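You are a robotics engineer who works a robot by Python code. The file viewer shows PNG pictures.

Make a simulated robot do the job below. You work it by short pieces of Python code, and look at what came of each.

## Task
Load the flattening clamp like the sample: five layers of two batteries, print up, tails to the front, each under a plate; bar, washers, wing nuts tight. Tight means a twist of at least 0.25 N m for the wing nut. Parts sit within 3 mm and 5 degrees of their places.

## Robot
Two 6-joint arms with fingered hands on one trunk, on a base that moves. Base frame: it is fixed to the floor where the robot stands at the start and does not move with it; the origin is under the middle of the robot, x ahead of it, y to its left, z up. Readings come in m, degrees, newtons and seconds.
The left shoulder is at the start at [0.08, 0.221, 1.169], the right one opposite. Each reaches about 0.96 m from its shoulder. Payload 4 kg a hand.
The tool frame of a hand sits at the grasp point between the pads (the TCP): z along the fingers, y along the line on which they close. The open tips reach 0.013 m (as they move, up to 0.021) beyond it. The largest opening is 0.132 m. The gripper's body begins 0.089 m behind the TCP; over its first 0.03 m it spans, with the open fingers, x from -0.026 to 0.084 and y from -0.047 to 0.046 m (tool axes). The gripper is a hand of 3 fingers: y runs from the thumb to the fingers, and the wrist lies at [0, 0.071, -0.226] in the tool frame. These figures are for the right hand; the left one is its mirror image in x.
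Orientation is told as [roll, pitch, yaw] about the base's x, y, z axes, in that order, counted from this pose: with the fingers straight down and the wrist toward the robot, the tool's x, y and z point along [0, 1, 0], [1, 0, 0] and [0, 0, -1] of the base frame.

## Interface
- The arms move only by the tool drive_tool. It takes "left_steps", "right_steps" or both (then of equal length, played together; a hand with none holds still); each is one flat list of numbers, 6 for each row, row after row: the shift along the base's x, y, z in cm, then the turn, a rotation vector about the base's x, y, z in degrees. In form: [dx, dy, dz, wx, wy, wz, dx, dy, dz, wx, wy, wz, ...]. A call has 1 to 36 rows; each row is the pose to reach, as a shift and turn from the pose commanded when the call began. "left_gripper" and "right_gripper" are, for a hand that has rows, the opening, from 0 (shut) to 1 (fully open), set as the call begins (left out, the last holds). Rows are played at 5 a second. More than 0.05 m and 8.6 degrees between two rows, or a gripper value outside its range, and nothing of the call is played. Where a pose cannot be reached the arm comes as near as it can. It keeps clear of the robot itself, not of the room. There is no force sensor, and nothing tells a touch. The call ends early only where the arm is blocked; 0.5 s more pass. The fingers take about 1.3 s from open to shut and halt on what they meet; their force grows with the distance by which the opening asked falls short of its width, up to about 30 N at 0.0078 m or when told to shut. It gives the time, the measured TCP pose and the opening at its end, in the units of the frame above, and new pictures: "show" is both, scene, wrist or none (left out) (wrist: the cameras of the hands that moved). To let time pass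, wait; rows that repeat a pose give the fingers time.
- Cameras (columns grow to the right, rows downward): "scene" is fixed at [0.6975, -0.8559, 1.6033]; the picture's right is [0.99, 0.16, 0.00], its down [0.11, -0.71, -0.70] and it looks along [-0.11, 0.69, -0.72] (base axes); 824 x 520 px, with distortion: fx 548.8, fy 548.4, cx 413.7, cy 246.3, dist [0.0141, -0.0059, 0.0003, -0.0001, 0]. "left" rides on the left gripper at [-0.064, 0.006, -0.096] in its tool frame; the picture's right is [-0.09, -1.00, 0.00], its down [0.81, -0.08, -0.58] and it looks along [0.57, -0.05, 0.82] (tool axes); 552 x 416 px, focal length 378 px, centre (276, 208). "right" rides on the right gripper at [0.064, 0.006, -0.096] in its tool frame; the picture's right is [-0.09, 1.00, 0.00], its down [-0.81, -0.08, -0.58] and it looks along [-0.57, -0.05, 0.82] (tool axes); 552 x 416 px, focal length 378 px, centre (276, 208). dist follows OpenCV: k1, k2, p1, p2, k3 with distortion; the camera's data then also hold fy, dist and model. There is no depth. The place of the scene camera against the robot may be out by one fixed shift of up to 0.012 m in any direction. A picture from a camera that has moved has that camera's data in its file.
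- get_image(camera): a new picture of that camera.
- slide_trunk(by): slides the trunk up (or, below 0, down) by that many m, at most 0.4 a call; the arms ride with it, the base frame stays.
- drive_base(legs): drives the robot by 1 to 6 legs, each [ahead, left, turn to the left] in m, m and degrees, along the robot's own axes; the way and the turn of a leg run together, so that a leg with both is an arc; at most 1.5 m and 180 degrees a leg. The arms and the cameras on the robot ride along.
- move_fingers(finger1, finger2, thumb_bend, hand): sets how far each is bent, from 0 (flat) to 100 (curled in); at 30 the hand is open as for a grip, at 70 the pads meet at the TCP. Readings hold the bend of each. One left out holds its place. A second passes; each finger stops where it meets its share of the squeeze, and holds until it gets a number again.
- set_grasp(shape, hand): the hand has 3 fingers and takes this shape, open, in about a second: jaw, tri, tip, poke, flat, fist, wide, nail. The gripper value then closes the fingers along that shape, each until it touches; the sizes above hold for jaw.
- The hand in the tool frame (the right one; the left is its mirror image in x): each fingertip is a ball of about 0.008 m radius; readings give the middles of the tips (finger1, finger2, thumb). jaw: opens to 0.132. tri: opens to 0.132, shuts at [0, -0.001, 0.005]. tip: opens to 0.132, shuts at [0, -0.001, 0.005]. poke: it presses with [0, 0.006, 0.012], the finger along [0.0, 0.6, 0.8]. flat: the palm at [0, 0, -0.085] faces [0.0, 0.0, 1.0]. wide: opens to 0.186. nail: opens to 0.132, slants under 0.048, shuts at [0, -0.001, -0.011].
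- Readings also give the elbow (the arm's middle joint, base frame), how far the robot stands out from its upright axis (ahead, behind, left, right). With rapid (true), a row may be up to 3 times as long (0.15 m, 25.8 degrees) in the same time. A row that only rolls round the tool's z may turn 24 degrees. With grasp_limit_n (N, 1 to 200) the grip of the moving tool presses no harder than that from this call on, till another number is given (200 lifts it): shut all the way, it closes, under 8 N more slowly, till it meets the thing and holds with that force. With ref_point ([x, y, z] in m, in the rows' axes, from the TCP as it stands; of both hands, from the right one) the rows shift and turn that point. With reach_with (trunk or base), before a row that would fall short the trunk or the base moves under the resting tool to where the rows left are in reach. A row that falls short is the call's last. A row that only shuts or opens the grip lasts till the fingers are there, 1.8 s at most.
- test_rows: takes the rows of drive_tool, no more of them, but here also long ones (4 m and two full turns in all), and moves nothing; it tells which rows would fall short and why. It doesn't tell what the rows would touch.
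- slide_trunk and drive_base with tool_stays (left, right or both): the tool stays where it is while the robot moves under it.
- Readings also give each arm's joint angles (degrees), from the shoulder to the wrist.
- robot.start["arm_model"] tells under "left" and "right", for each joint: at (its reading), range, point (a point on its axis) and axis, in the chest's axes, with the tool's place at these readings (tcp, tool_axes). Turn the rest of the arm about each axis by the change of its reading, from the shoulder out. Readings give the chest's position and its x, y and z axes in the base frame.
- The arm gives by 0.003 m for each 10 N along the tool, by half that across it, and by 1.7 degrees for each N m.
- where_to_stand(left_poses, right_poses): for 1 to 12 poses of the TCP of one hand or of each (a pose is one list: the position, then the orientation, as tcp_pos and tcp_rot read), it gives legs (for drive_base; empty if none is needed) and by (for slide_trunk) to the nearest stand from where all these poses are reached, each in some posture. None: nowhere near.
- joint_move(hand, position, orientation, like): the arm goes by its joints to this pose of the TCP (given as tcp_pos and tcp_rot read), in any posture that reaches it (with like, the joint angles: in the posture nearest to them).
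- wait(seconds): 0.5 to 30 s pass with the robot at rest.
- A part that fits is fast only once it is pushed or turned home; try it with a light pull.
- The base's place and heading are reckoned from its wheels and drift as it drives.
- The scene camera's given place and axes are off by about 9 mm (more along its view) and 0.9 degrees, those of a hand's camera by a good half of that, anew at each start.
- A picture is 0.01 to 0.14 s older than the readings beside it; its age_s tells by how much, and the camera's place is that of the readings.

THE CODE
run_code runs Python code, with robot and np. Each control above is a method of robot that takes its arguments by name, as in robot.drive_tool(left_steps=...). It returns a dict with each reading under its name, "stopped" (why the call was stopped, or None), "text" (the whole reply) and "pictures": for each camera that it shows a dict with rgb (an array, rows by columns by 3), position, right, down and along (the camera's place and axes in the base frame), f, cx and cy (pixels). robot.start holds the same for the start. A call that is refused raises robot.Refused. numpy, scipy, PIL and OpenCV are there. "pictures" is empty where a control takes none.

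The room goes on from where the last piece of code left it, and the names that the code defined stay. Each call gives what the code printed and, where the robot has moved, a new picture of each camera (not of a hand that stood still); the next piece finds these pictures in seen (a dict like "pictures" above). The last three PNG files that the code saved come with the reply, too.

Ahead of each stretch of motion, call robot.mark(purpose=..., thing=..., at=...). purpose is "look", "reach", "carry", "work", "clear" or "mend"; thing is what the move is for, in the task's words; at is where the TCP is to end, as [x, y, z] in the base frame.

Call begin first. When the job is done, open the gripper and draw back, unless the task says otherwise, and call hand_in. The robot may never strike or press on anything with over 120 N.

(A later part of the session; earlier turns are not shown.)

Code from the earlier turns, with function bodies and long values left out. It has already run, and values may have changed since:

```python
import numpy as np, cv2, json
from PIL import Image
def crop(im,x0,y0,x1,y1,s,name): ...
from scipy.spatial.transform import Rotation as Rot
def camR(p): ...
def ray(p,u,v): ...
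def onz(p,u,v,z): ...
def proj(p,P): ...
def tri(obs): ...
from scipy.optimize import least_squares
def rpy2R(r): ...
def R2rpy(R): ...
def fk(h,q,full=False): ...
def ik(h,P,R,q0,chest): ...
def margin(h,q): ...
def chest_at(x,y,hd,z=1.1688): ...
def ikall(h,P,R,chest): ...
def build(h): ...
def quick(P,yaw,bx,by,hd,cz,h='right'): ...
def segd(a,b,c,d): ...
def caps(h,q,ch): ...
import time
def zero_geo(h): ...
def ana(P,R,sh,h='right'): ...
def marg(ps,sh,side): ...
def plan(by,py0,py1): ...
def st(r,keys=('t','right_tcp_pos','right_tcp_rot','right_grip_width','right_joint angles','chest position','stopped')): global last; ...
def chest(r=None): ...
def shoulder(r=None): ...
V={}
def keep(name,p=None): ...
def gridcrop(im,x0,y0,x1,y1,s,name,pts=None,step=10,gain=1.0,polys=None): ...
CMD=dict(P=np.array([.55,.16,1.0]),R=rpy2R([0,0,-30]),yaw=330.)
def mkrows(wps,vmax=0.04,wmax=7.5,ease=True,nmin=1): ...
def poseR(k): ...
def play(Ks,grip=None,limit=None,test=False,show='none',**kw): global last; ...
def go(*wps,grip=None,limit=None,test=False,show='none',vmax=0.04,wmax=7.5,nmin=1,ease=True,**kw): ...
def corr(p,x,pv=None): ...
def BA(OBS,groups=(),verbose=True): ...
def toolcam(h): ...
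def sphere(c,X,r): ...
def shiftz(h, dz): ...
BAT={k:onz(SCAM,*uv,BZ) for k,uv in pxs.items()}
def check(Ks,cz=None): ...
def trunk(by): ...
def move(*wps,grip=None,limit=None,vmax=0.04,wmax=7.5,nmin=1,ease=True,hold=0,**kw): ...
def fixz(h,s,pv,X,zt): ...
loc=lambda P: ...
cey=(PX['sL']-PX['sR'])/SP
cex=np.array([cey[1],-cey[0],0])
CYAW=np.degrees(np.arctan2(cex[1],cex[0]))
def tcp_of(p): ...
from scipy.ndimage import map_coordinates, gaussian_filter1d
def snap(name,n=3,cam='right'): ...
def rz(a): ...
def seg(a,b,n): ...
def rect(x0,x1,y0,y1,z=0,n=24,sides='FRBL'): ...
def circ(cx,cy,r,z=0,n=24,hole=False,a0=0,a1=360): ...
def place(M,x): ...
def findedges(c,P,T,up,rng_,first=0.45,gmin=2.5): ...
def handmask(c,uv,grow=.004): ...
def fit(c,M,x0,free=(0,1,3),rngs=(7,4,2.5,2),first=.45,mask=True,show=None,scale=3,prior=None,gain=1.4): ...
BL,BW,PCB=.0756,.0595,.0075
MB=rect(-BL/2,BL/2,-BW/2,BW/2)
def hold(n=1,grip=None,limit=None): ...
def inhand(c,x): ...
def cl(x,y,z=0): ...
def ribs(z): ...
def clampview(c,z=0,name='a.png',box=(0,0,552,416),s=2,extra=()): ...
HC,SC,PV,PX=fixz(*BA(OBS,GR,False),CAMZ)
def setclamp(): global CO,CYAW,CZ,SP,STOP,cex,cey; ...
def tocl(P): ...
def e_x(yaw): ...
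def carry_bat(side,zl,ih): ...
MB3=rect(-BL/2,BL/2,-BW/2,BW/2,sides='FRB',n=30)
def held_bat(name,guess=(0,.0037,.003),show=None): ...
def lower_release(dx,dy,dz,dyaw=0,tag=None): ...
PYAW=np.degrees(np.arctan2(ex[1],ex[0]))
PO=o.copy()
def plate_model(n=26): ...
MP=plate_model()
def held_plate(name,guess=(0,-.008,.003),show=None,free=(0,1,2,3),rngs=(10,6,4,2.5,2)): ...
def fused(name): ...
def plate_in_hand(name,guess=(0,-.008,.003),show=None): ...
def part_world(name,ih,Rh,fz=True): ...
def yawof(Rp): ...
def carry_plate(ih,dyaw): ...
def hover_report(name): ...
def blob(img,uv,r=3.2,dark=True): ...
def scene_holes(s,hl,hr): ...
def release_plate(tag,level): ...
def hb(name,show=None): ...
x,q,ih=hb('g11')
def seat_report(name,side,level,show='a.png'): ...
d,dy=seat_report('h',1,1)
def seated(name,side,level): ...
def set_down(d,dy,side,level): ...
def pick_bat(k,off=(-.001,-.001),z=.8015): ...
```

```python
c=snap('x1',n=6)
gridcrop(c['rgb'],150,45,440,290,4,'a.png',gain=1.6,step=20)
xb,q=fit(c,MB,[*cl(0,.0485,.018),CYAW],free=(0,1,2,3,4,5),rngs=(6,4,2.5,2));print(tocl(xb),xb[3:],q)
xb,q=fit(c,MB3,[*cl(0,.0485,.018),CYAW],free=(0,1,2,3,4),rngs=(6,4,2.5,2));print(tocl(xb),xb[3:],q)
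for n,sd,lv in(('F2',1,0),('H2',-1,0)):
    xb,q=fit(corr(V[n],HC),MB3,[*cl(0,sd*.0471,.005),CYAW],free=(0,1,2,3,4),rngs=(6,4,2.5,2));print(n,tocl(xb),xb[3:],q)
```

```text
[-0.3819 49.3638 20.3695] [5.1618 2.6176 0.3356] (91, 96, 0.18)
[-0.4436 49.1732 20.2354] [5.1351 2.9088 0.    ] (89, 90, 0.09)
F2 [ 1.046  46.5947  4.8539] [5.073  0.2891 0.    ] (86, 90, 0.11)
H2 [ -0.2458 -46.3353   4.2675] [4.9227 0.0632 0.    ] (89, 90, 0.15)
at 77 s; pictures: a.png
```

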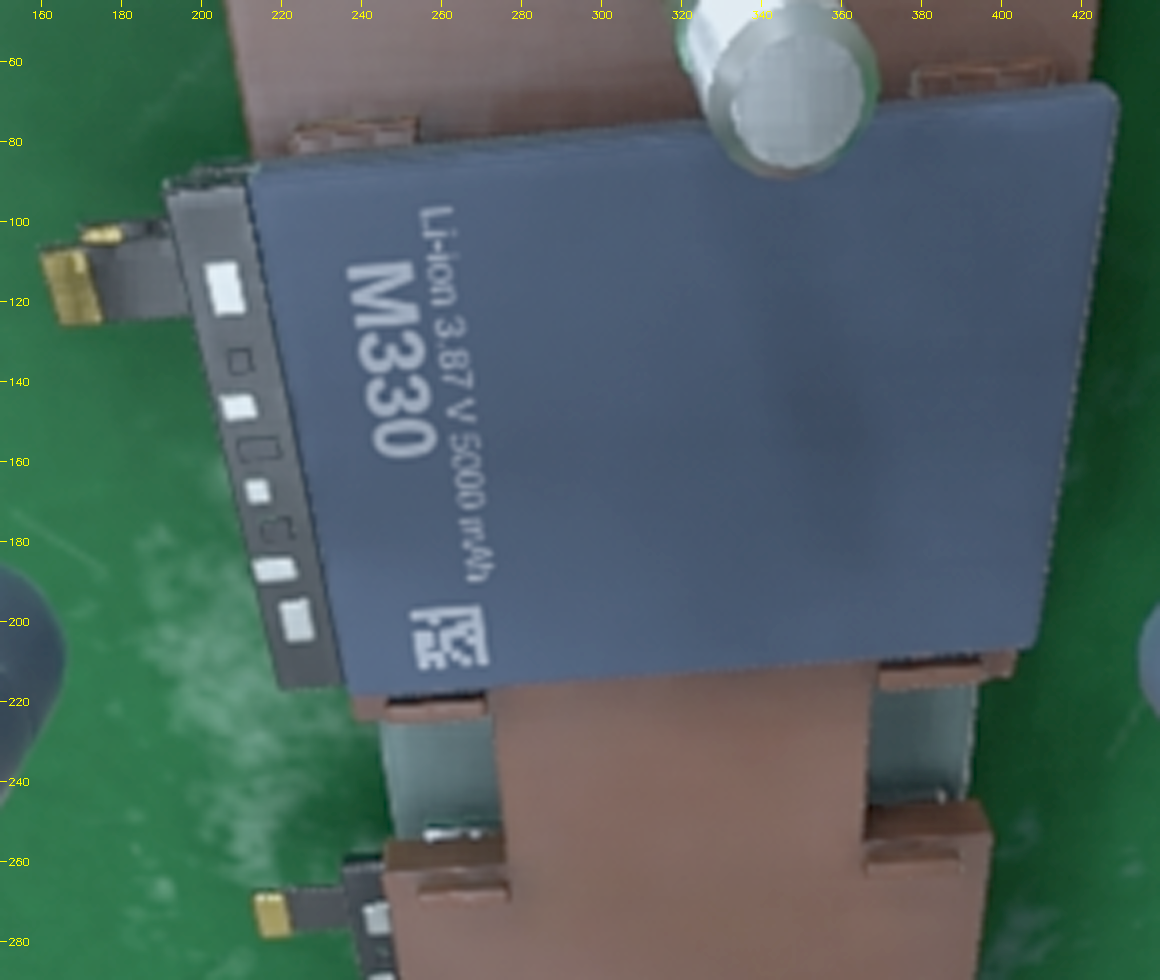

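```python
robot.mark(purpose='mend',thing='battery 3 resting on a rib',at=[float(v) for v in cl(-.003,.047,.021)])
ih=inhand('x1',np.r_[cl(-.0004,.0492,.0203),0]);print(ih)
R=tcp_of(V['x1'])[1];T=CMD['P']+R@(ih-[0.001,.0034,.0032])
r=move((T+[0,0,.015],CMD['yaw']),(T,CMD['yaw']),vmax=.012,hold=1)
snap('x2');x,q,ih=hb('x2');print(ih*1000,q)
assert abs(ih[1]-.0034)<.003 and .001<ih[2]<.0055
r=hold(3,grip=0,limit=8)
d,dy=seat_report('h',1,1,show=None)
```

```text
[0.0022 0.0091 0.0318]
t 78.4 P [0.4111, 0.0787, 0.8176] err mm [-0.5 -2.2 -0.4] deg [-0.08 -0.21 -0.12] w 0.0952 J [-35, -4, 0, 72, 37, -86, 60] cz 1.5822 
[2.2609 4.1028 3.9079] (72, 90, 0.45)
t 80.0 P [0.4112, 0.0785, 0.8172] err mm [-0.4 -2.4 -0.8] deg [-0.08 -0.21 -0.12] w 0.0801 J [-35, -4, 0, 72, 37, -86, 60] cz 1.5822 
plate [-1.  -0.4 12.9] 5.06 (104, 188, 0.23) | battery (71, 90, 0.33) [1.7 4.4 4.3] | offset [ 1.   1.9 -0.1] yaw 0.06
at 80 s; pictures: scene, right
```

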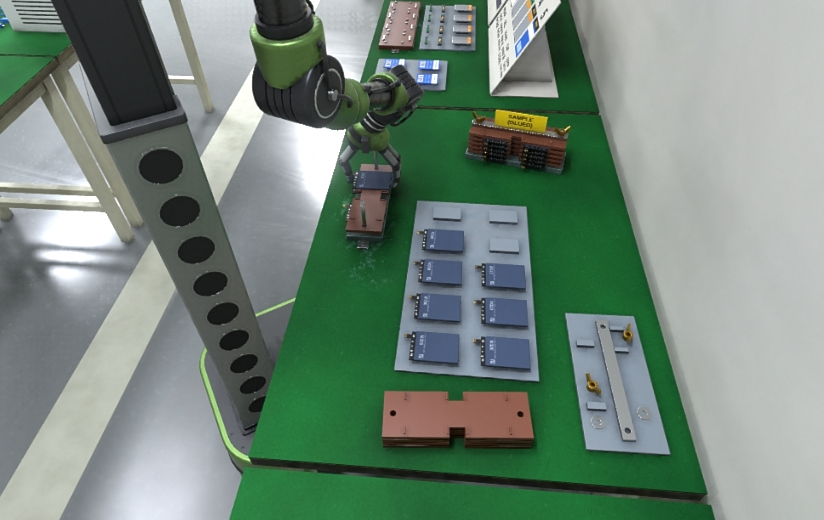

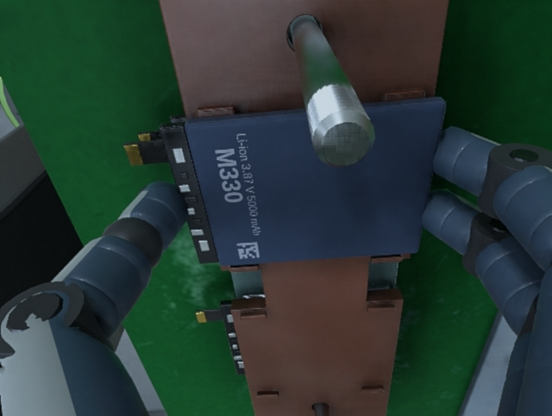

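```python
def held_bat(name,guess=(0,.0037,.003),show=None):
    c=corr(V[name],HC);P,R=tcp_of(V[name])
    x,q=fit(c,MB3,[*(P+R@guess),R2rpy(R)[2]],free=(0,1,2,3),rngs=(10,6,4),mask=False)
    x,q=fit(c,MB3,x,free=(0,1,2,3,4),rngs=(4,2.5,2),mask=False,show=show,prior=[9,9,9,5,2]);
    return x,q,inhand(name,x)
x,q,ih=hb('h');print(x,q,ih*1000)
d,dy=seat_report('h',1,1,show=None)
T=CMD['P']-cex*.0007-cey*(d[1]/1e3)
r=move((T,CMD['yaw']),vmax=.0012,hold=1)
d,dy=seat_report('h',1,1);print(hb('h')[0][4])
```

```text
[0.4146 0.0775 0.8123 5.2001 2.5686 0.    ] (78, 90, 0.16) [0.0252 4.1697 4.7019]
plate [-1.  -0.4 12.9] 5.06 (104, 190, 0.23) | battery (77, 90, 0.15) [-0.   4.2  4.7] | offset [ 0.8  0.2 -0.5] yaw 0.12
t 80.5 P [0.4112, 0.0785, 0.8172] err mm [ 0.2 -2.1 -0.8] deg [-0.08 -0.21 -0.12] w 0.0801 J [-35, -4, 0, 72, 37, -86, 60] cz 1.5822 
plate [-1.  -0.2 12.9] 5.05 (108, 190, 0.23) | battery (77, 90, 0.14) [-0.1  4.2  4.7] | offset [ 0.8  0.1 -0.5] yaw 0.13
2.703974415912757
at 81 s; pictures: scene, a.png
```

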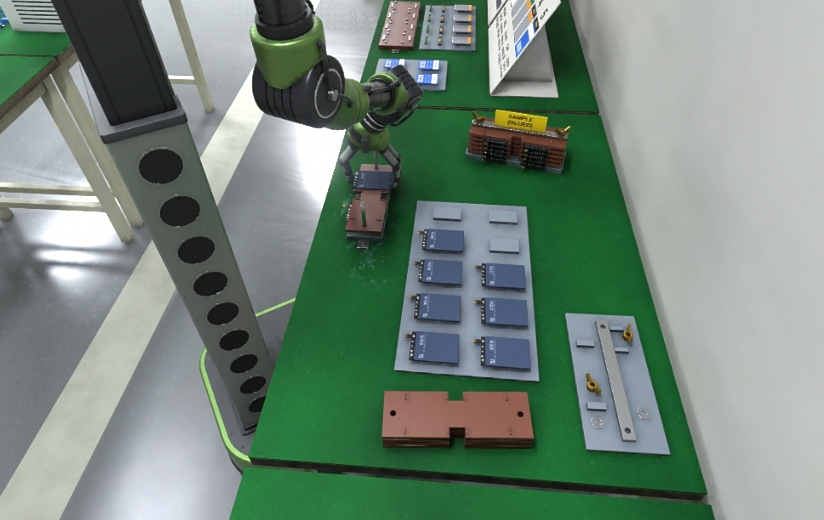

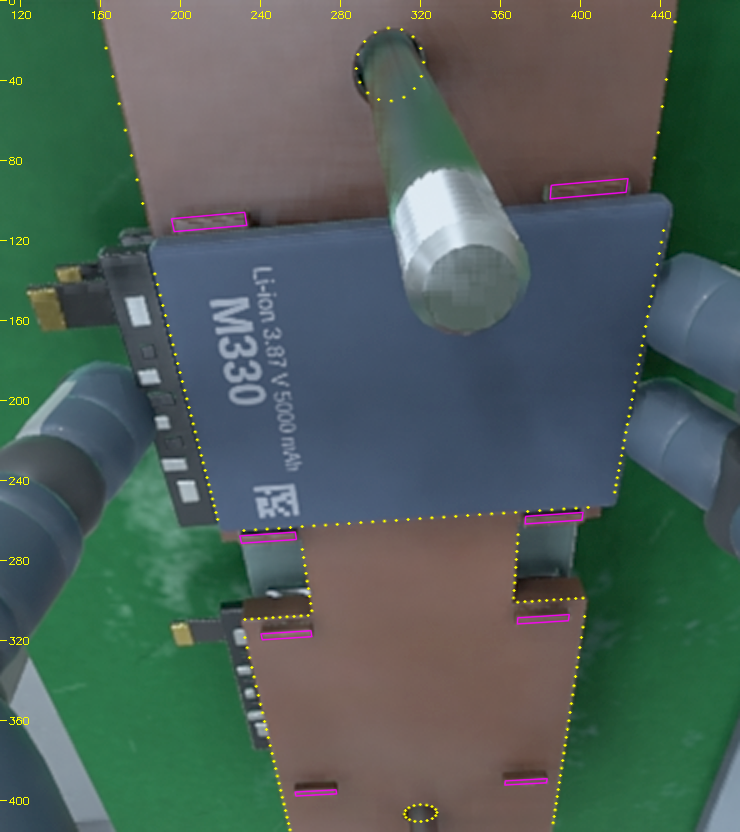

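```python
from scipy.ndimage import gaussian_filter
cG=corr(V['G0'],HC);xG,q=fit(cG,MB3,[.5915,.0152,.7972,4.38],free=(0,1,2,3),rngs=(3,2,2),mask=False);print(xG,q)
gx,gy=np.meshgrid(np.arange(-.0345,-.0165,.0004),np.arange(-.0275,.0275,.0004));TG=np.c_[gx.ravel(),gy.ravel(),np.zeros(gx.size)]
def samp(g,c,x,pts=None):
    R=Rot.from_rotvec(np.radians([x[4],x[5],0])).as_matrix()@rz(x[3]);uv=proj(c,(TG if pts is None else pts)@R.T+x[:3])
    v=map_coordinates(g,[uv[:,1],uv[:,0]],order=1,mode='nearest');return (v-v.mean())/(v.std()+1e-6)
def prep(c,s):
    g=c['rgb'].astype(np.float32).mean(2);return gaussian_filter(g,s)-gaussian_filter(g,s*2+3)
TPL={s:samp(prep(cG,s),cG,xG) for s in (2.5,.8)}
MBe=np.vstack([seg((-BL/2,-BW/2,0),(BL/2,-BW/2,0),30),seg((BL/2,-BW/2,0),(BL/2,-.021,0),8),seg((BL/2,.021,0),(BL/2,BW/2,0),8)])
def fit_bat(c,x0,held=True,search=True):
    x=np.zeros(6);x[:len(x0)]=x0;g=prep(c,2.5)
    if search:
        best=max((samp(g,c,x+np.r_[a,b,0,0,0,0])@TPL[2.5],a,b) for a in np.arange(-.005,.0051,.001) for b in np.arange(-.005,.0051,.001));x[:2]+=best[1:]
    sc=np.array([1e-3,1e-3,1e-3,1,1,1]);M=MBe if held else MB3
    for s,rg,free in((2.5,None,[0,1,3]),(.8,4,[0,1,2,3]),(.8,2.5,[0,1,2,3,4]),(.8,2,[0,1,2,3,4,5])):
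        g=prep(c,s)
        if rg: P,T,R=place(M,x);E,n,ok=findedges(c,P,T,R[:,2],rg)
        def res(d):
            y=x.copy();y[free]+=d*sc[free];o=[(samp(g,c,y)-TPL[s])*.6]
            if rg:o+=[((proj(c,place(M[ok],y)[0])-E[ok])*n[ok]).sum(1)*2.5,[y[4]/1.5,y[5]/.4]]
            return np.concatenate(o)
        so=least_squares(res,np.zeros(len(free)),loss='soft_l1',f_scale=.7,diff_step=None,x_scale=1,jac='3-point',max_nfev=15);x[free]+=so.x*sc[free]
    return x,round(float(samp(g,c,x)@TPL[.8]/len(TG)),2)
def hb(name,held=True):
    f=V[name]['rd']['right_fingertips'];y=((f[0][1]+f[1][1])/2+f[2][1])/2+.0034
    c=corr(V[name],HC);P,R=tcp_of(V[name]);x,q=fit_bat(c,[*(P+R@[.0005,y,.0033]),R2rpy(R)[2]],held);return x,q,inhand(name,x)
for n in ('G0','G1','H','H1','E0','E3','F','F1','g11','x2','h'):
    x,q,ih=hb(n);print(n,q,(ih*1000).round(2),x[3:].round(2))
```

```text
[0.5915 0.0152 0.7972 4.3825 0.     0.    ] (79, 90, 0.08)
G0 1.0 [0.47 3.61 2.78] [ 4.36  0.51 -0.07]
G1 0.98 [-0.05  3.41  3.42] [ 4.42 -0.03 -0.15]
H 0.98 [0.69 3.53 2.47] [4.75 0.78 0.07]
H1 0.98 [0.62 3.57 2.43] [5.17 1.04 0.12]
E0 0.99 [-0.13  2.58  2.17] [ 4.3   0.55 -0.08]
E3 0.99 [0.09 7.73 1.94] [ 4.47  0.57 -0.73]
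F 0.98 [0.32 7.77 2.02] [ 4.88  0.85 -0.17]
F1 0.98 [0.34 8.01 2.02] [ 4.85  0.86 -0.07]
g11 0.98 [1.61 9.18 2.56] [ 4.59  0.33 -0.13]
x2 0.98 [-0.19  3.65  5.05] [5.24 2.8  0.03]
h 0.98 [-0.15  4.12  4.73] [ 5.23  2.77 -0.02]
at 81 s; pictures: none, as the robot has not moved
```

```python
def outline(c,x,dz=0,w=BW/2):
    R=Rot.from_rotvec(np.radians([x[4],x[5],0])).as_matrix()@rz(x[3]);return proj(c,np.array([[-BL/2,-w,dz],[BL/2,-w,dz],[BL/2,w,dz],[-BL/2,w,dz]])@R.T+x[:3])
c=snap('h',n=8);x,q,ih=hb('h')
a=gridcrop(c['rgb'],170,95,290,140,9,None,gain=1.6,polys=[outline(c,x),outline(c,x,-.005)])
a2=gridcrop(c['rgb'],170,95,290,140,9,None,gain=1.6)
b=gridcrop(c['rgb'],200,245,320,280,9,None,gain=1.6,polys=[outline(c,x)])
d_=gridcrop(cG['rgb'],170,100,290,135,9,None,gain=1.6,polys=[outline(cG,xG),outline(cG,xG,-.005)])
Image.fromarray(np.vstack([a2,a,b,d_])).save('a.png')
```

```text
at 81 s; pictures: a.png
```

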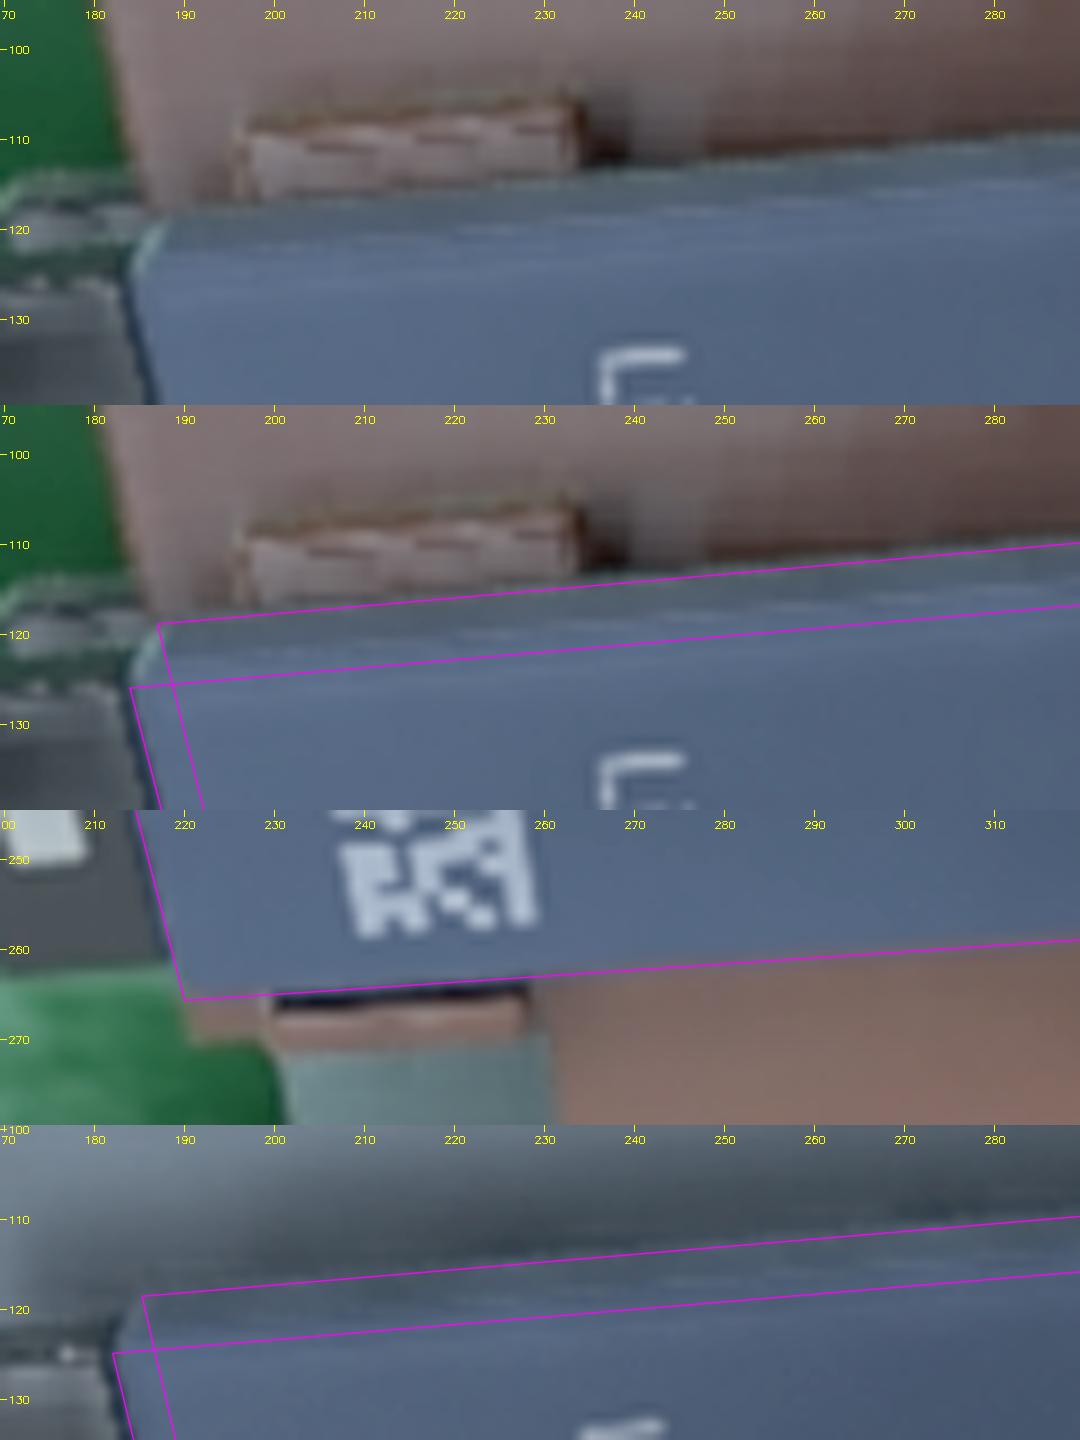

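```python
cnt=[0]
def uniq(p):
    cnt[0]+=1;return '%s%d'%(p,cnt[0])
def plate_fit(name,level,side,xb=None):
    c=corr(V[name],HC)
    P,T_,R=place(MP,np.r_[cl(0,0,.012*level),CYAW,0,0]);uv=proj(c,P);vis=np.ones(len(MP),bool)
    boxes=[np.array([[-BL/2-.023,-BW/2-.003,0],[BL/2+.003,-BW/2-.003,0],[BL/2+.003,BW/2+.006,0],[-BL/2-.023,BW/2+.006,0]])@rz(xb[3]).T+xb[:3]] if xb is not None else []
    if side<0: boxes.append([cl(a,.0471+b,.012*level+.005) for a,b in((-.062,-.035),(.042,-.035),(.042,.036),(-.062,.036))])
    for b in boxes:
        box=proj(c,b).astype(np.float32);vis&=np.array([cv2.pointPolygonTest(box,(float(u),float(v)),False)<0 for u,v in uv])
    return fit(c,MP[vis],[*cl(0,0,.012*level),CYAW],free=(0,1,2,3),rngs=(7,4,2.5,2),prior=[4,4,3,1])
def arm_err(name,xp,level):
    P,R=tcp_of(V[name]);return ((P-(xp[:3]-cl(0,0,.012*level))-V[name]['cmd']['P'])*1000).round(1)
def gapview(name,xb,xp,side,out='a.png'):
    c=corr(V[name],HC);W=lambda L:proj(c,np.array(L)@rz(xp[3]).T+xp[:3])
    yl=.0795 if side>0 else -.01475;rows=[]
    for y in (yl,yl-.0647):
        row=[]
        for sx in(-1,1):
            pol=W([[sx*.028+a,y+b,.0028] for a,b in((-.0055,-.0012),(.0055,-.0012),(.0055,.0012),(-.0055,.0012))]);u,v=pol.mean(0).round().astype(int)
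            row.append(gridcrop(c['rgb'],u-35,v-14,u+35,v+26,7,None,gain=1.6,polys=[pol]))
        rows.append(np.hstack(row))
    Image.fromarray(np.vstack(rows)).save(out)
xp,qp=plate_fit('h',1,1,x);print('before',arm_err('h',xp,1));print('x1',arm_err('x1',plate_fit('x1',1,1,np.r_[cl(0,.049,.02),5])[0],1))
T=CMD['P']-cey*.0018
r=move((T,CMD['yaw']),vmax=.001,hold=1)
n=uniq('h');snap(n);xb,q,ih=hb(n);xp,qp=plate_fit(n,1,1,xb)
print((rz(xp[3]).T@(xb[:3]-xp[:3])*1000-[0,47.1,5]).round(1),xb[3:],ih*1000,arm_err(n,xp,1));gapview(n,xb,xp,1)
```

```text
before [ 0.5 -3.  -1.8]
x1 [ 0.5 -3.3 -2.2]
t 81.6 P [0.4108, 0.0776, 0.8167] err mm [-0.3 -1.2 -1.3] deg [-0.08 -0.21 -0.12] w 0.0801 J [-35, -4, 0, 72, 37, -86, 60] cz 1.5822 
[-0.6 -0.8  0.2] [5.1917 2.9501 0.1849] [-0.0984  4.1658  4.7783] [-0.9 -2.3 -1.2]
at 82 s; pictures: scene, a.png
```

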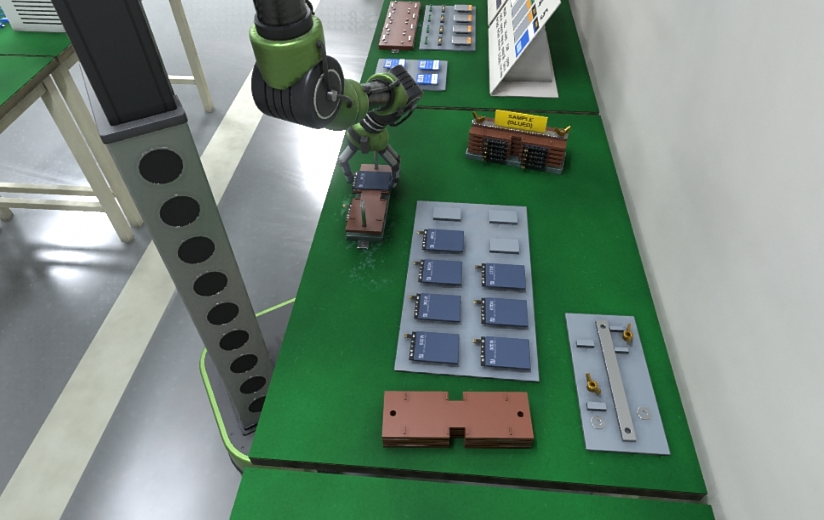

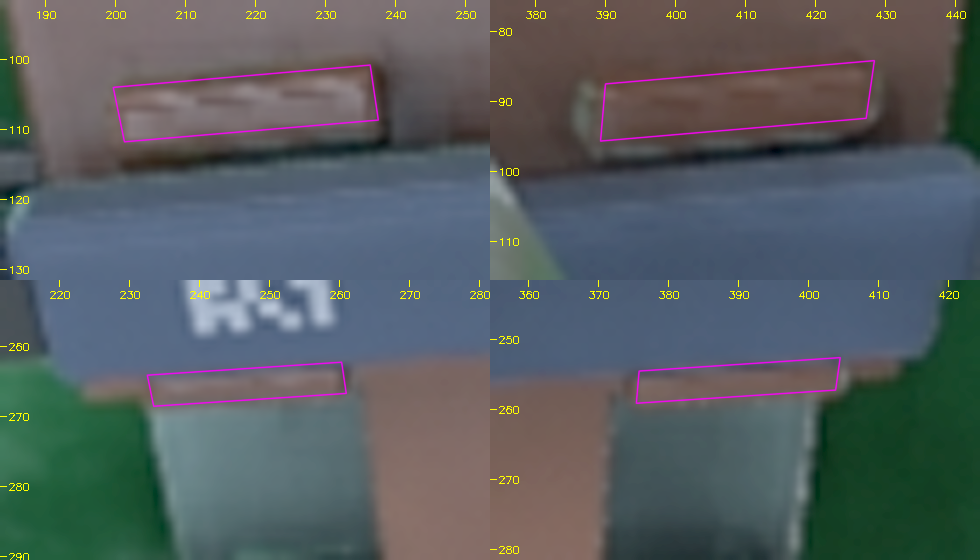

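```python
def seated(side,level,out='b.png'):
    n=uniq('st');c=snap(n)
    xb,q=fit_bat(c,[*cl(0,side*.0471,.012*level+.005),CYAW],held=False);xp,qp=plate_fit(n,level,side,xb)
    d=rz(xp[3]).T@(xb[:3]-xp[:3])*1000-[0,side*47.1,0]
    print('SEATED offset',d.round(1),'yaw',round(xb[3]-xp[3],2),'roll',round(xb[4],2),q,qp,'plate',tocl(xp).round(1),'armerr',arm_err(n,xp,level))
    if out: gapview(n,xb,xp,side,out)
    return d,xb[4]
def let_go():
    robot.mark(purpose='clear',thing='battery',at=[float(v) for v in CMD['P']+[0,0,.028]])
    hold(1,grip=0.71);move((CMD['P']+[0,0,.028],CMD['yaw']),vmax=.02)
let_go();seated(1,1)
```

```text
t 82.6 P [0.4108, 0.0777, 0.817] err mm [-0.3 -1.1 -1. ] deg [-0.08 -0.21 -0.12] w 0.0948 J [-35, -4, 0, 72, 37, -86, 60] cz 1.5822 
t 84.0 P [0.4101, 0.0758, 0.8462] err mm [-1.  -3.   0.2] deg [-0.18 -0.22 -0.12] w 0.095 J [-35, -6, 0, 80, 37, -90, 63] cz 1.5822 
SEATED offset [-0.4 -0.4  4.4] yaw 0.18 roll 1.05 0.97 (132, 190, 0.21) plate [ 0.1 -0.3 13. ] armerr [-0.8 -3.8 -0.8]
at 84 s; pictures: scene, right, b.png
```

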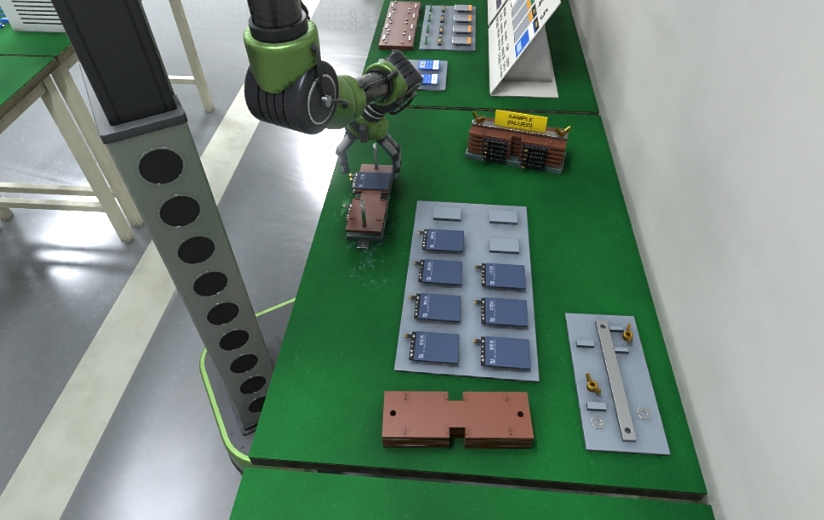

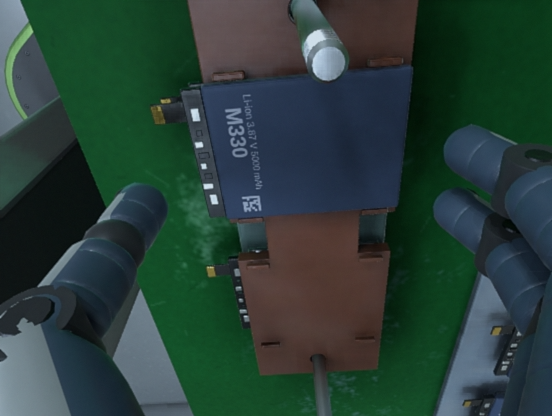

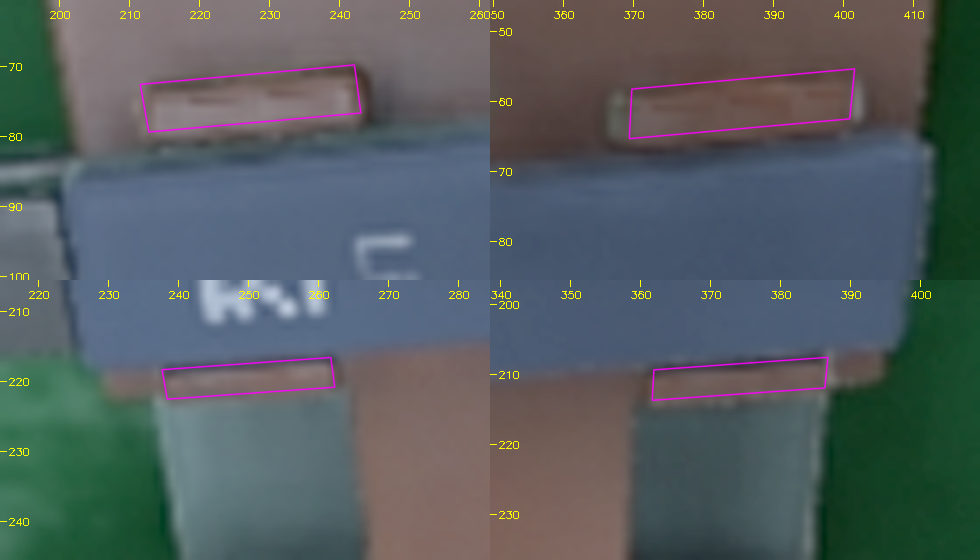

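```python
n='st%d'%cnt[0];c=corr(V[n],HC)
xb,q=fit(c,MB3,[*cl(0,.047,.018),CYAW],free=(0,1,2,3,4),rngs=(6,4,2.5,2));print(tocl(xb),xb[3:],q)
assert abs(xb[4])<1.2
def held4(name,guess=(0,.0037,.003)):
    c=corr(V[name],HC);P,R=tcp_of(V[name])
    x,q=fit(c,MB3,[*(P+R@guess),R2rpy(R)[2]],free=(0,1,2,3),rngs=(10,6,4,2.5,2),mask=False);return x,q,inhand(name,x)
def hb4(name):
    f=V[name]['rd']['right_fingertips'];y=((f[0][1]+f[1][1])/2+f[2][1])/2+.0034
    return held4(name,(.0005,y,.003))
def pick_bat(k,off=(-.001,-.001),z=.8018):
    if k[1]==1: z+=.002
    x=BAT[k];G=np.r_[x[:2]+off,z]-e_x(4.4)*.0028+[0,.0025,0]
    robot.mark(purpose='reach',thing='next battery',at=[float(v) for v in G])
    P0=CMD['P'];a=P0+cex*.085;a[2]=max(P0[2],.832)
    d=G-a;d[2]=0;L=np.linalg.norm(d);u=d/L
    a[:2]+=(u*.01)[:2]
    w=[(a,364.8),(np.r_[(G-u*.012)[:2],.826],364.4),(G+[0,0,.012],364.4),(G,364.4)]
    r=move(*w,grip=0.71)
    n=uniq('g');snap(n);x,q,ih=held4(n);print('open',x[:4],q,(ih*1000).round(1))
    assert q[0]>50 and abs(ih[0])<.004 and abs(ih[1]-.0035)<.0035 and .001<ih[2]<.0056,'look first'
    return close_bat()
def close_bat():
    r=hold(3,grip=0,limit=8)
    n=uniq('g');snap(n);x,q,ih=hb4(n);print('shut',q,(ih*1000).round(1),[f[1] for f in r['right_fingertips']])
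    assert .075<r['right_grip_width']<.084 and q[0]>50
    return ih
def seat_report(side,level,out='a.png'):
    n=uniq('h');snap(n);xb,q,ih=hb4(n);xp,qp=plate_fit(n,level,side,xb);xt,qt,iht=hb(n)
    d=rz(xp[3]).T@(xb[:3]-xp[:3])*1000-[0,side*47.1,5];d2=rz(xp[3]).T@(xt[:3]-xp[:3])*1000-[0,side*47.1,5]
    print('plate',tocl(xp).round(1),qp,'| battery',q,(ih*1000).round(1),'| offset',d.round(1),'(print fit',d2.round(1),'roll %.1f)'%xt[4],'yaw',round(xb[3]-xp[3],2),'armerr',arm_err(n,xp,level))
    if out: gapview(n,xb,xp,side,out)
    return d,xb[3]-xp[3]
BIAS=np.array([-.0002,-.0032,-.002])
ih=pick_bat((1,0))
r=carry_bat(-1,.012,ih)
d,dy=seat_report(-1,1)
```

```text
[-0.0835 46.6203 17.3009] [5.2257 0.3255 0.    ] (89, 90, 0.1)
t 86.4 P [0.597, -0.0693, 0.8012] err mm [ 0.7  0.4 -0.6] deg [0.09 0.11 0.3 ] w 0.095 J [9, -3, 0, 68, 16, -102, 23] cz 1.5822 
open [ 0.5991 -0.0726  0.7966  4.3321] (77, 90, 0.13) [-2.1  2.1  5.4]
t 87.9 P [0.5966, -0.0694, 0.8009] err mm [ 0.3  0.3 -0.9] deg [0.09 0.11 0.3 ] w 0.0802 J [9, -3, 0, 68, 16, -102, 23] cz 1.5822 
shut (77, 90, 0.21) [-1.8  4.5  4.9] [0.0498, 0.0497, -0.0469]
t 90.2 P [0.4186, -0.0122, 0.8256] err mm [-0.2 -0.7 -2.6] deg [-0.3  -0.03 -0.07] w 0.0801 J [-27, -16, 0, 85, 34, -91, 54] cz 1.582 
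plate [-0.6 -3.1  9. ] (46, 147, 0.57) | battery (80, 90, 0.2) [-2.1  4.4  5.1] | offset [-0.2  4.9 12.9] (print fit [-0.1  5.7 14.1] roll 0.6) yaw -0.52 armerr [-0.7  1.9  1.6]
at 90 s; pictures: scene, right, a.png
```

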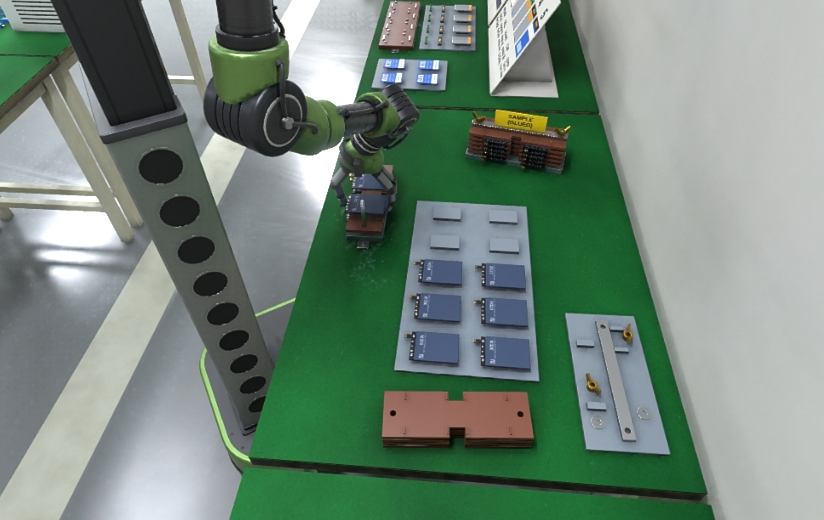

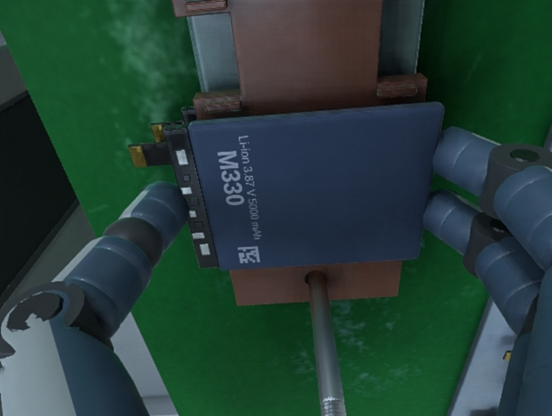

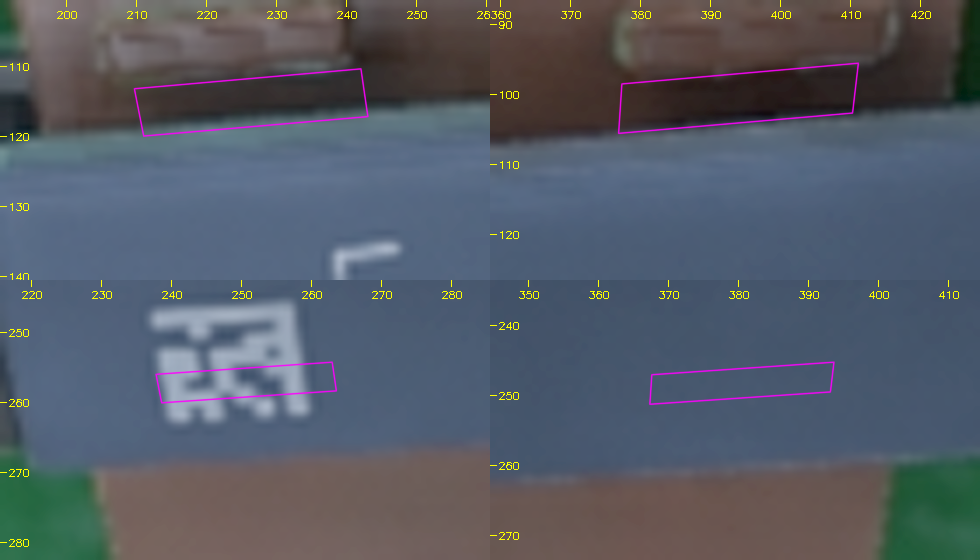

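```python
def plate_fit(name,level,side,xb=None,show=None):
    c=corr(fused(name),HC);c0=corr(V[name],HC)
    P,T_,R=place(MP,np.r_[cl(0,0,.012*level),CYAW,0,0]);uv=proj(c0,P);vis=np.ones(len(MP),bool)
    boxes=[np.array([[-BL/2-.023,-BW/2-.003,0],[BL/2+.003,-BW/2-.003,0],[BL/2+.003,BW/2+.006,0],[-BL/2-.023,BW/2+.006,0]])@rz(xb[3]).T+xb[:3]] if xb is not None else []
    if side<0: boxes.append([cl(a,.0471+b,.012*level+.005) for a,b in((-.062,-.032),(.042,-.032),(.042,.036),(-.062,.036))])
    for b in boxes:
        box=proj(c0,b).astype(np.float32);vis&=np.array([cv2.pointPolygonTest(box,(float(u),float(v)),False)<0 for u,v in uv])
    best=None
    for a in(-.001,0,.001):
        for b in(-.0016,-.0008,0,.0008,.0016):
            for z in(0,.0015):
                x,q=fit(c0,MP[vis],[*cl(a,b,.012*level+z),CYAW],free=(0,1,2,3),rngs=(2.5,2),prior=[4,4,3,1],first=.6)
                if best is None or q[0]-q[2]*10>best[1][0]-best[1][2]*10: best=(x,q)
    return fit(c0,MP[vis],best[0],free=(0,1,2,3),rngs=(2,1.5),prior=[4,4,3,1],first=.6,show=show,scale=2)
t0=time.time()
d,dy=seat_report(-1,1);print(time.time()-t0)
n='h%d'%cnt[0];print(plate_fit(n,1,-1,hb4(n)[0],show='b.png'))
```

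```text
plate [-0.8  0.8 12.4] (84, 167, 0.22) | battery (81, 90, 0.19) [-2.   4.4  5.1] | offset [0.2 0.9 9.5] (print fit [ 0.3  1.7 10.7] roll 0.6) yaw -0.35 armerr [-0.1 -2.1 -1.8]
7.190977573394775
(array([0.4181, 0.0315, 0.8072, 4.9955, 0.    , 0.    ]), (84, 167, 0.22))
at 90 s; pictures: a.png, b.png
```

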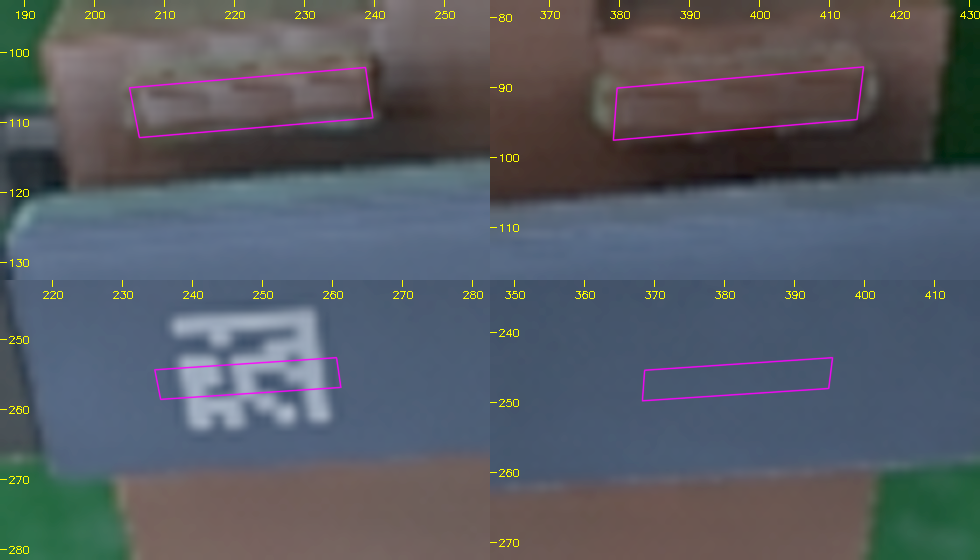

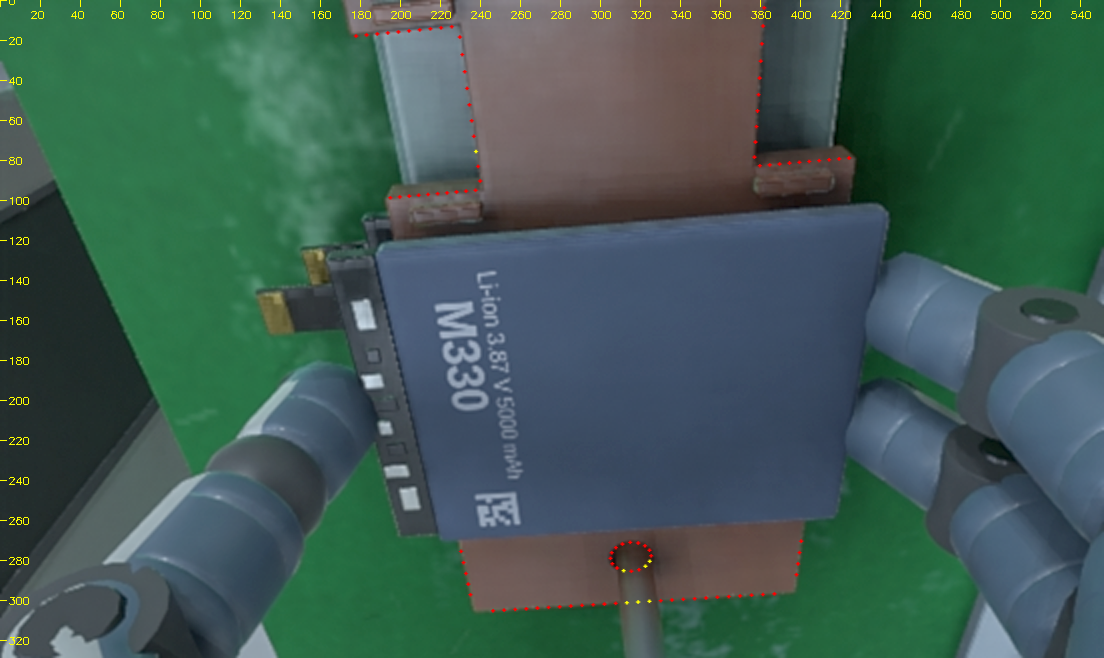

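```python
def set_slide(d,dy,land=.7,final=-1.5):
    P0=CMD['P'].copy();yw=CMD['yaw']-dy;h=d[2]/1e3
    L=P0-cex*d[0]/1e3+cey*(land-d[1])/1e3;F=L+cey*(final-land)/1e3
    Ks=[np.r_[L-[0,0,h*.45],yw,0,0],np.r_[L-[0,0,h*.8],yw,0,0],np.r_[L-[0,0,h],yw,0,0],np.r_[(L+F)/2-[0,0,h+.0002],yw,0,0],np.r_[F-[0,0,h+.0004],yw,0,0]]
    return play(np.array(Ks))
set_slide(d,dy)
d,dy=seat_report(-1,1)
```

```text
t 91.6 P [0.4203, -0.0158, 0.8169] err mm [ 1.5 -1.9 -1.4] deg [-0.41  0.06 -0.02] w 0.08 J [-27, -16, 0, 83, 34, -90, 53] cz 1.582 
plate [-1.2 -0.5 13.1] (86, 170, 0.25) | battery (78, 90, 0.14) [-2.   4.3  5.1] | offset [ 0.7 -1.9  0.1] (print fit [ 0.8 -1.   1.3] roll 0.5) yaw 0.06 armerr [ 0.7 -2.4 -1.3]
at 92 s; pictures: scene, right, a.png
```

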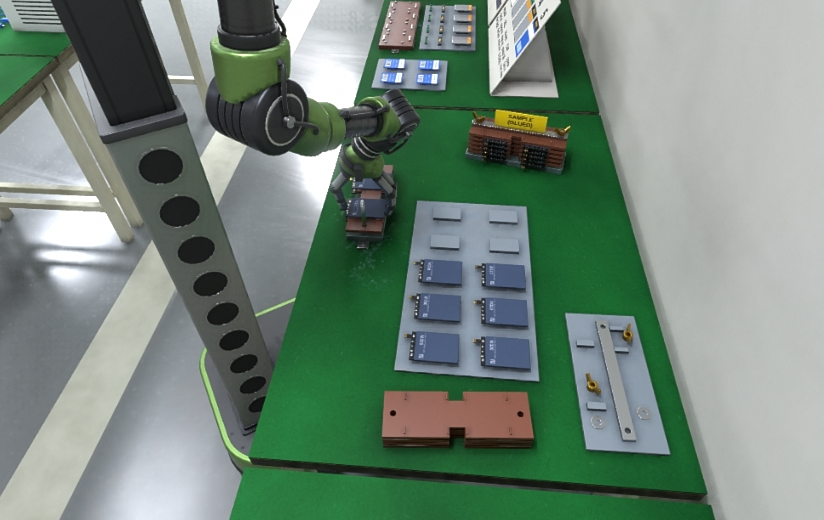

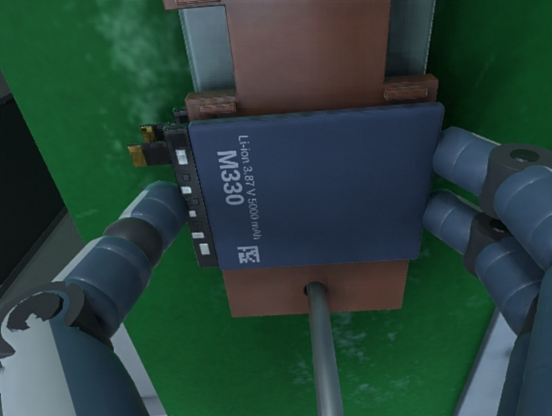

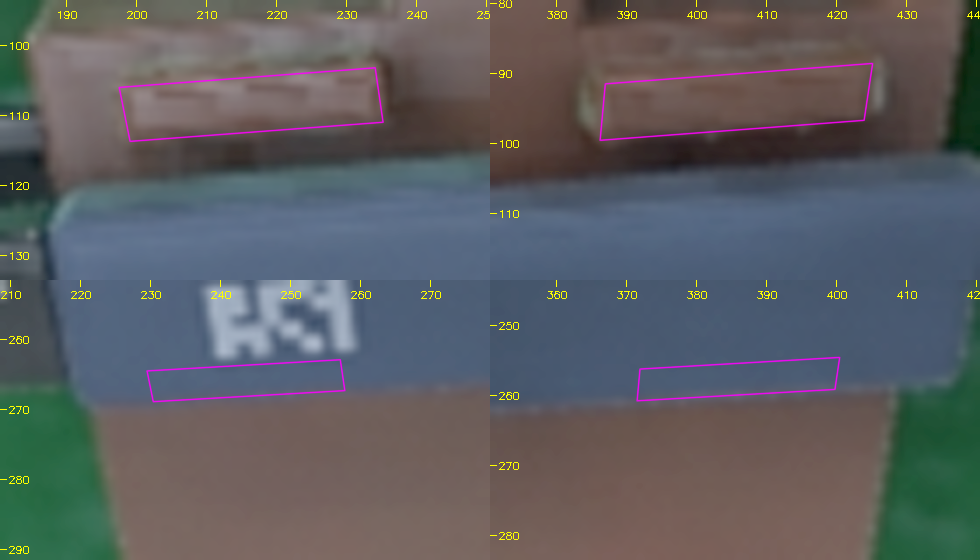

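```python
def seated(side,level,out='b.png'):
    n=uniq('st');c=snap(n)
    xb,q=fit(c,MB3,[*cl(0,side*.0471,.012*level+.005),CYAW],free=(0,1,2,3),rngs=(8,4));xb,q=fit(c,MB3,xb,free=(0,1,2,3,4),rngs=(4,2.5,2))
    xp,qp=plate_fit(n,level,side,xb)
    d=rz(xp[3]).T@(xb[:3]-xp[:3])*1000-[0,side*47.1,0]
    print('SEATED offset',d.round(1),'yaw',round(xb[3]-xp[3],2),'roll',round(xb[4],2),q,qp,'plate',tocl(xp).round(1),'armerr',arm_err(n,xp,level))
    if out: gapview(n,xb,xp,side,out)
    return d,xb[4]
let_go();seated(-1,1)
s=snap(uniq('s'),cam='scene');x,q=fit(s,MP,[*PO[:2],.817,PYAW-90],free=(0,1,3),rngs=(3,2,1.5),mask=False);print(x,q)
print(fit(corr(V['s2'],SC),MP,[*PO[:2],.827,PYAW-90],free=(0,1,3),rngs=(3,2,1.5),mask=False))
```

```text
t 92.8 P [0.4205, -0.0161, 0.8168] err mm [ 1.7 -2.2 -1.5] deg [-0.41  0.06 -0.02] w 0.095 J [-27, -16, 0, 83, 34, -90, 53] cz 1.582 
t 94.0 P [0.4192, -0.0164, 0.8448] err mm [ 0.4 -2.5 -1.5] deg [-0.3  -0.03  0.08] w 0.0955 J [-27, -18, 0, 90, 34, -94, 55] cz 1.582 
SEATED offset [ 1.  -0.3  5.2] yaw -0.13 roll -0.07 (90, 90, 0.13) (76, 172, 0.38) plate [ 0.2 -0.  12.7] armerr [ 0.7 -2.6 -1.4]
[  0.6686  -0.4646   0.817  -81.0225   0.       0.    ] (248, 248, 0.09)
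(array([  0.6687,  -0.4645,   0.827 , -81.0554,   0.    ,   0.    ]), (245, 248, 0.11))
at 94 s; pictures: scene, right, b.png
```

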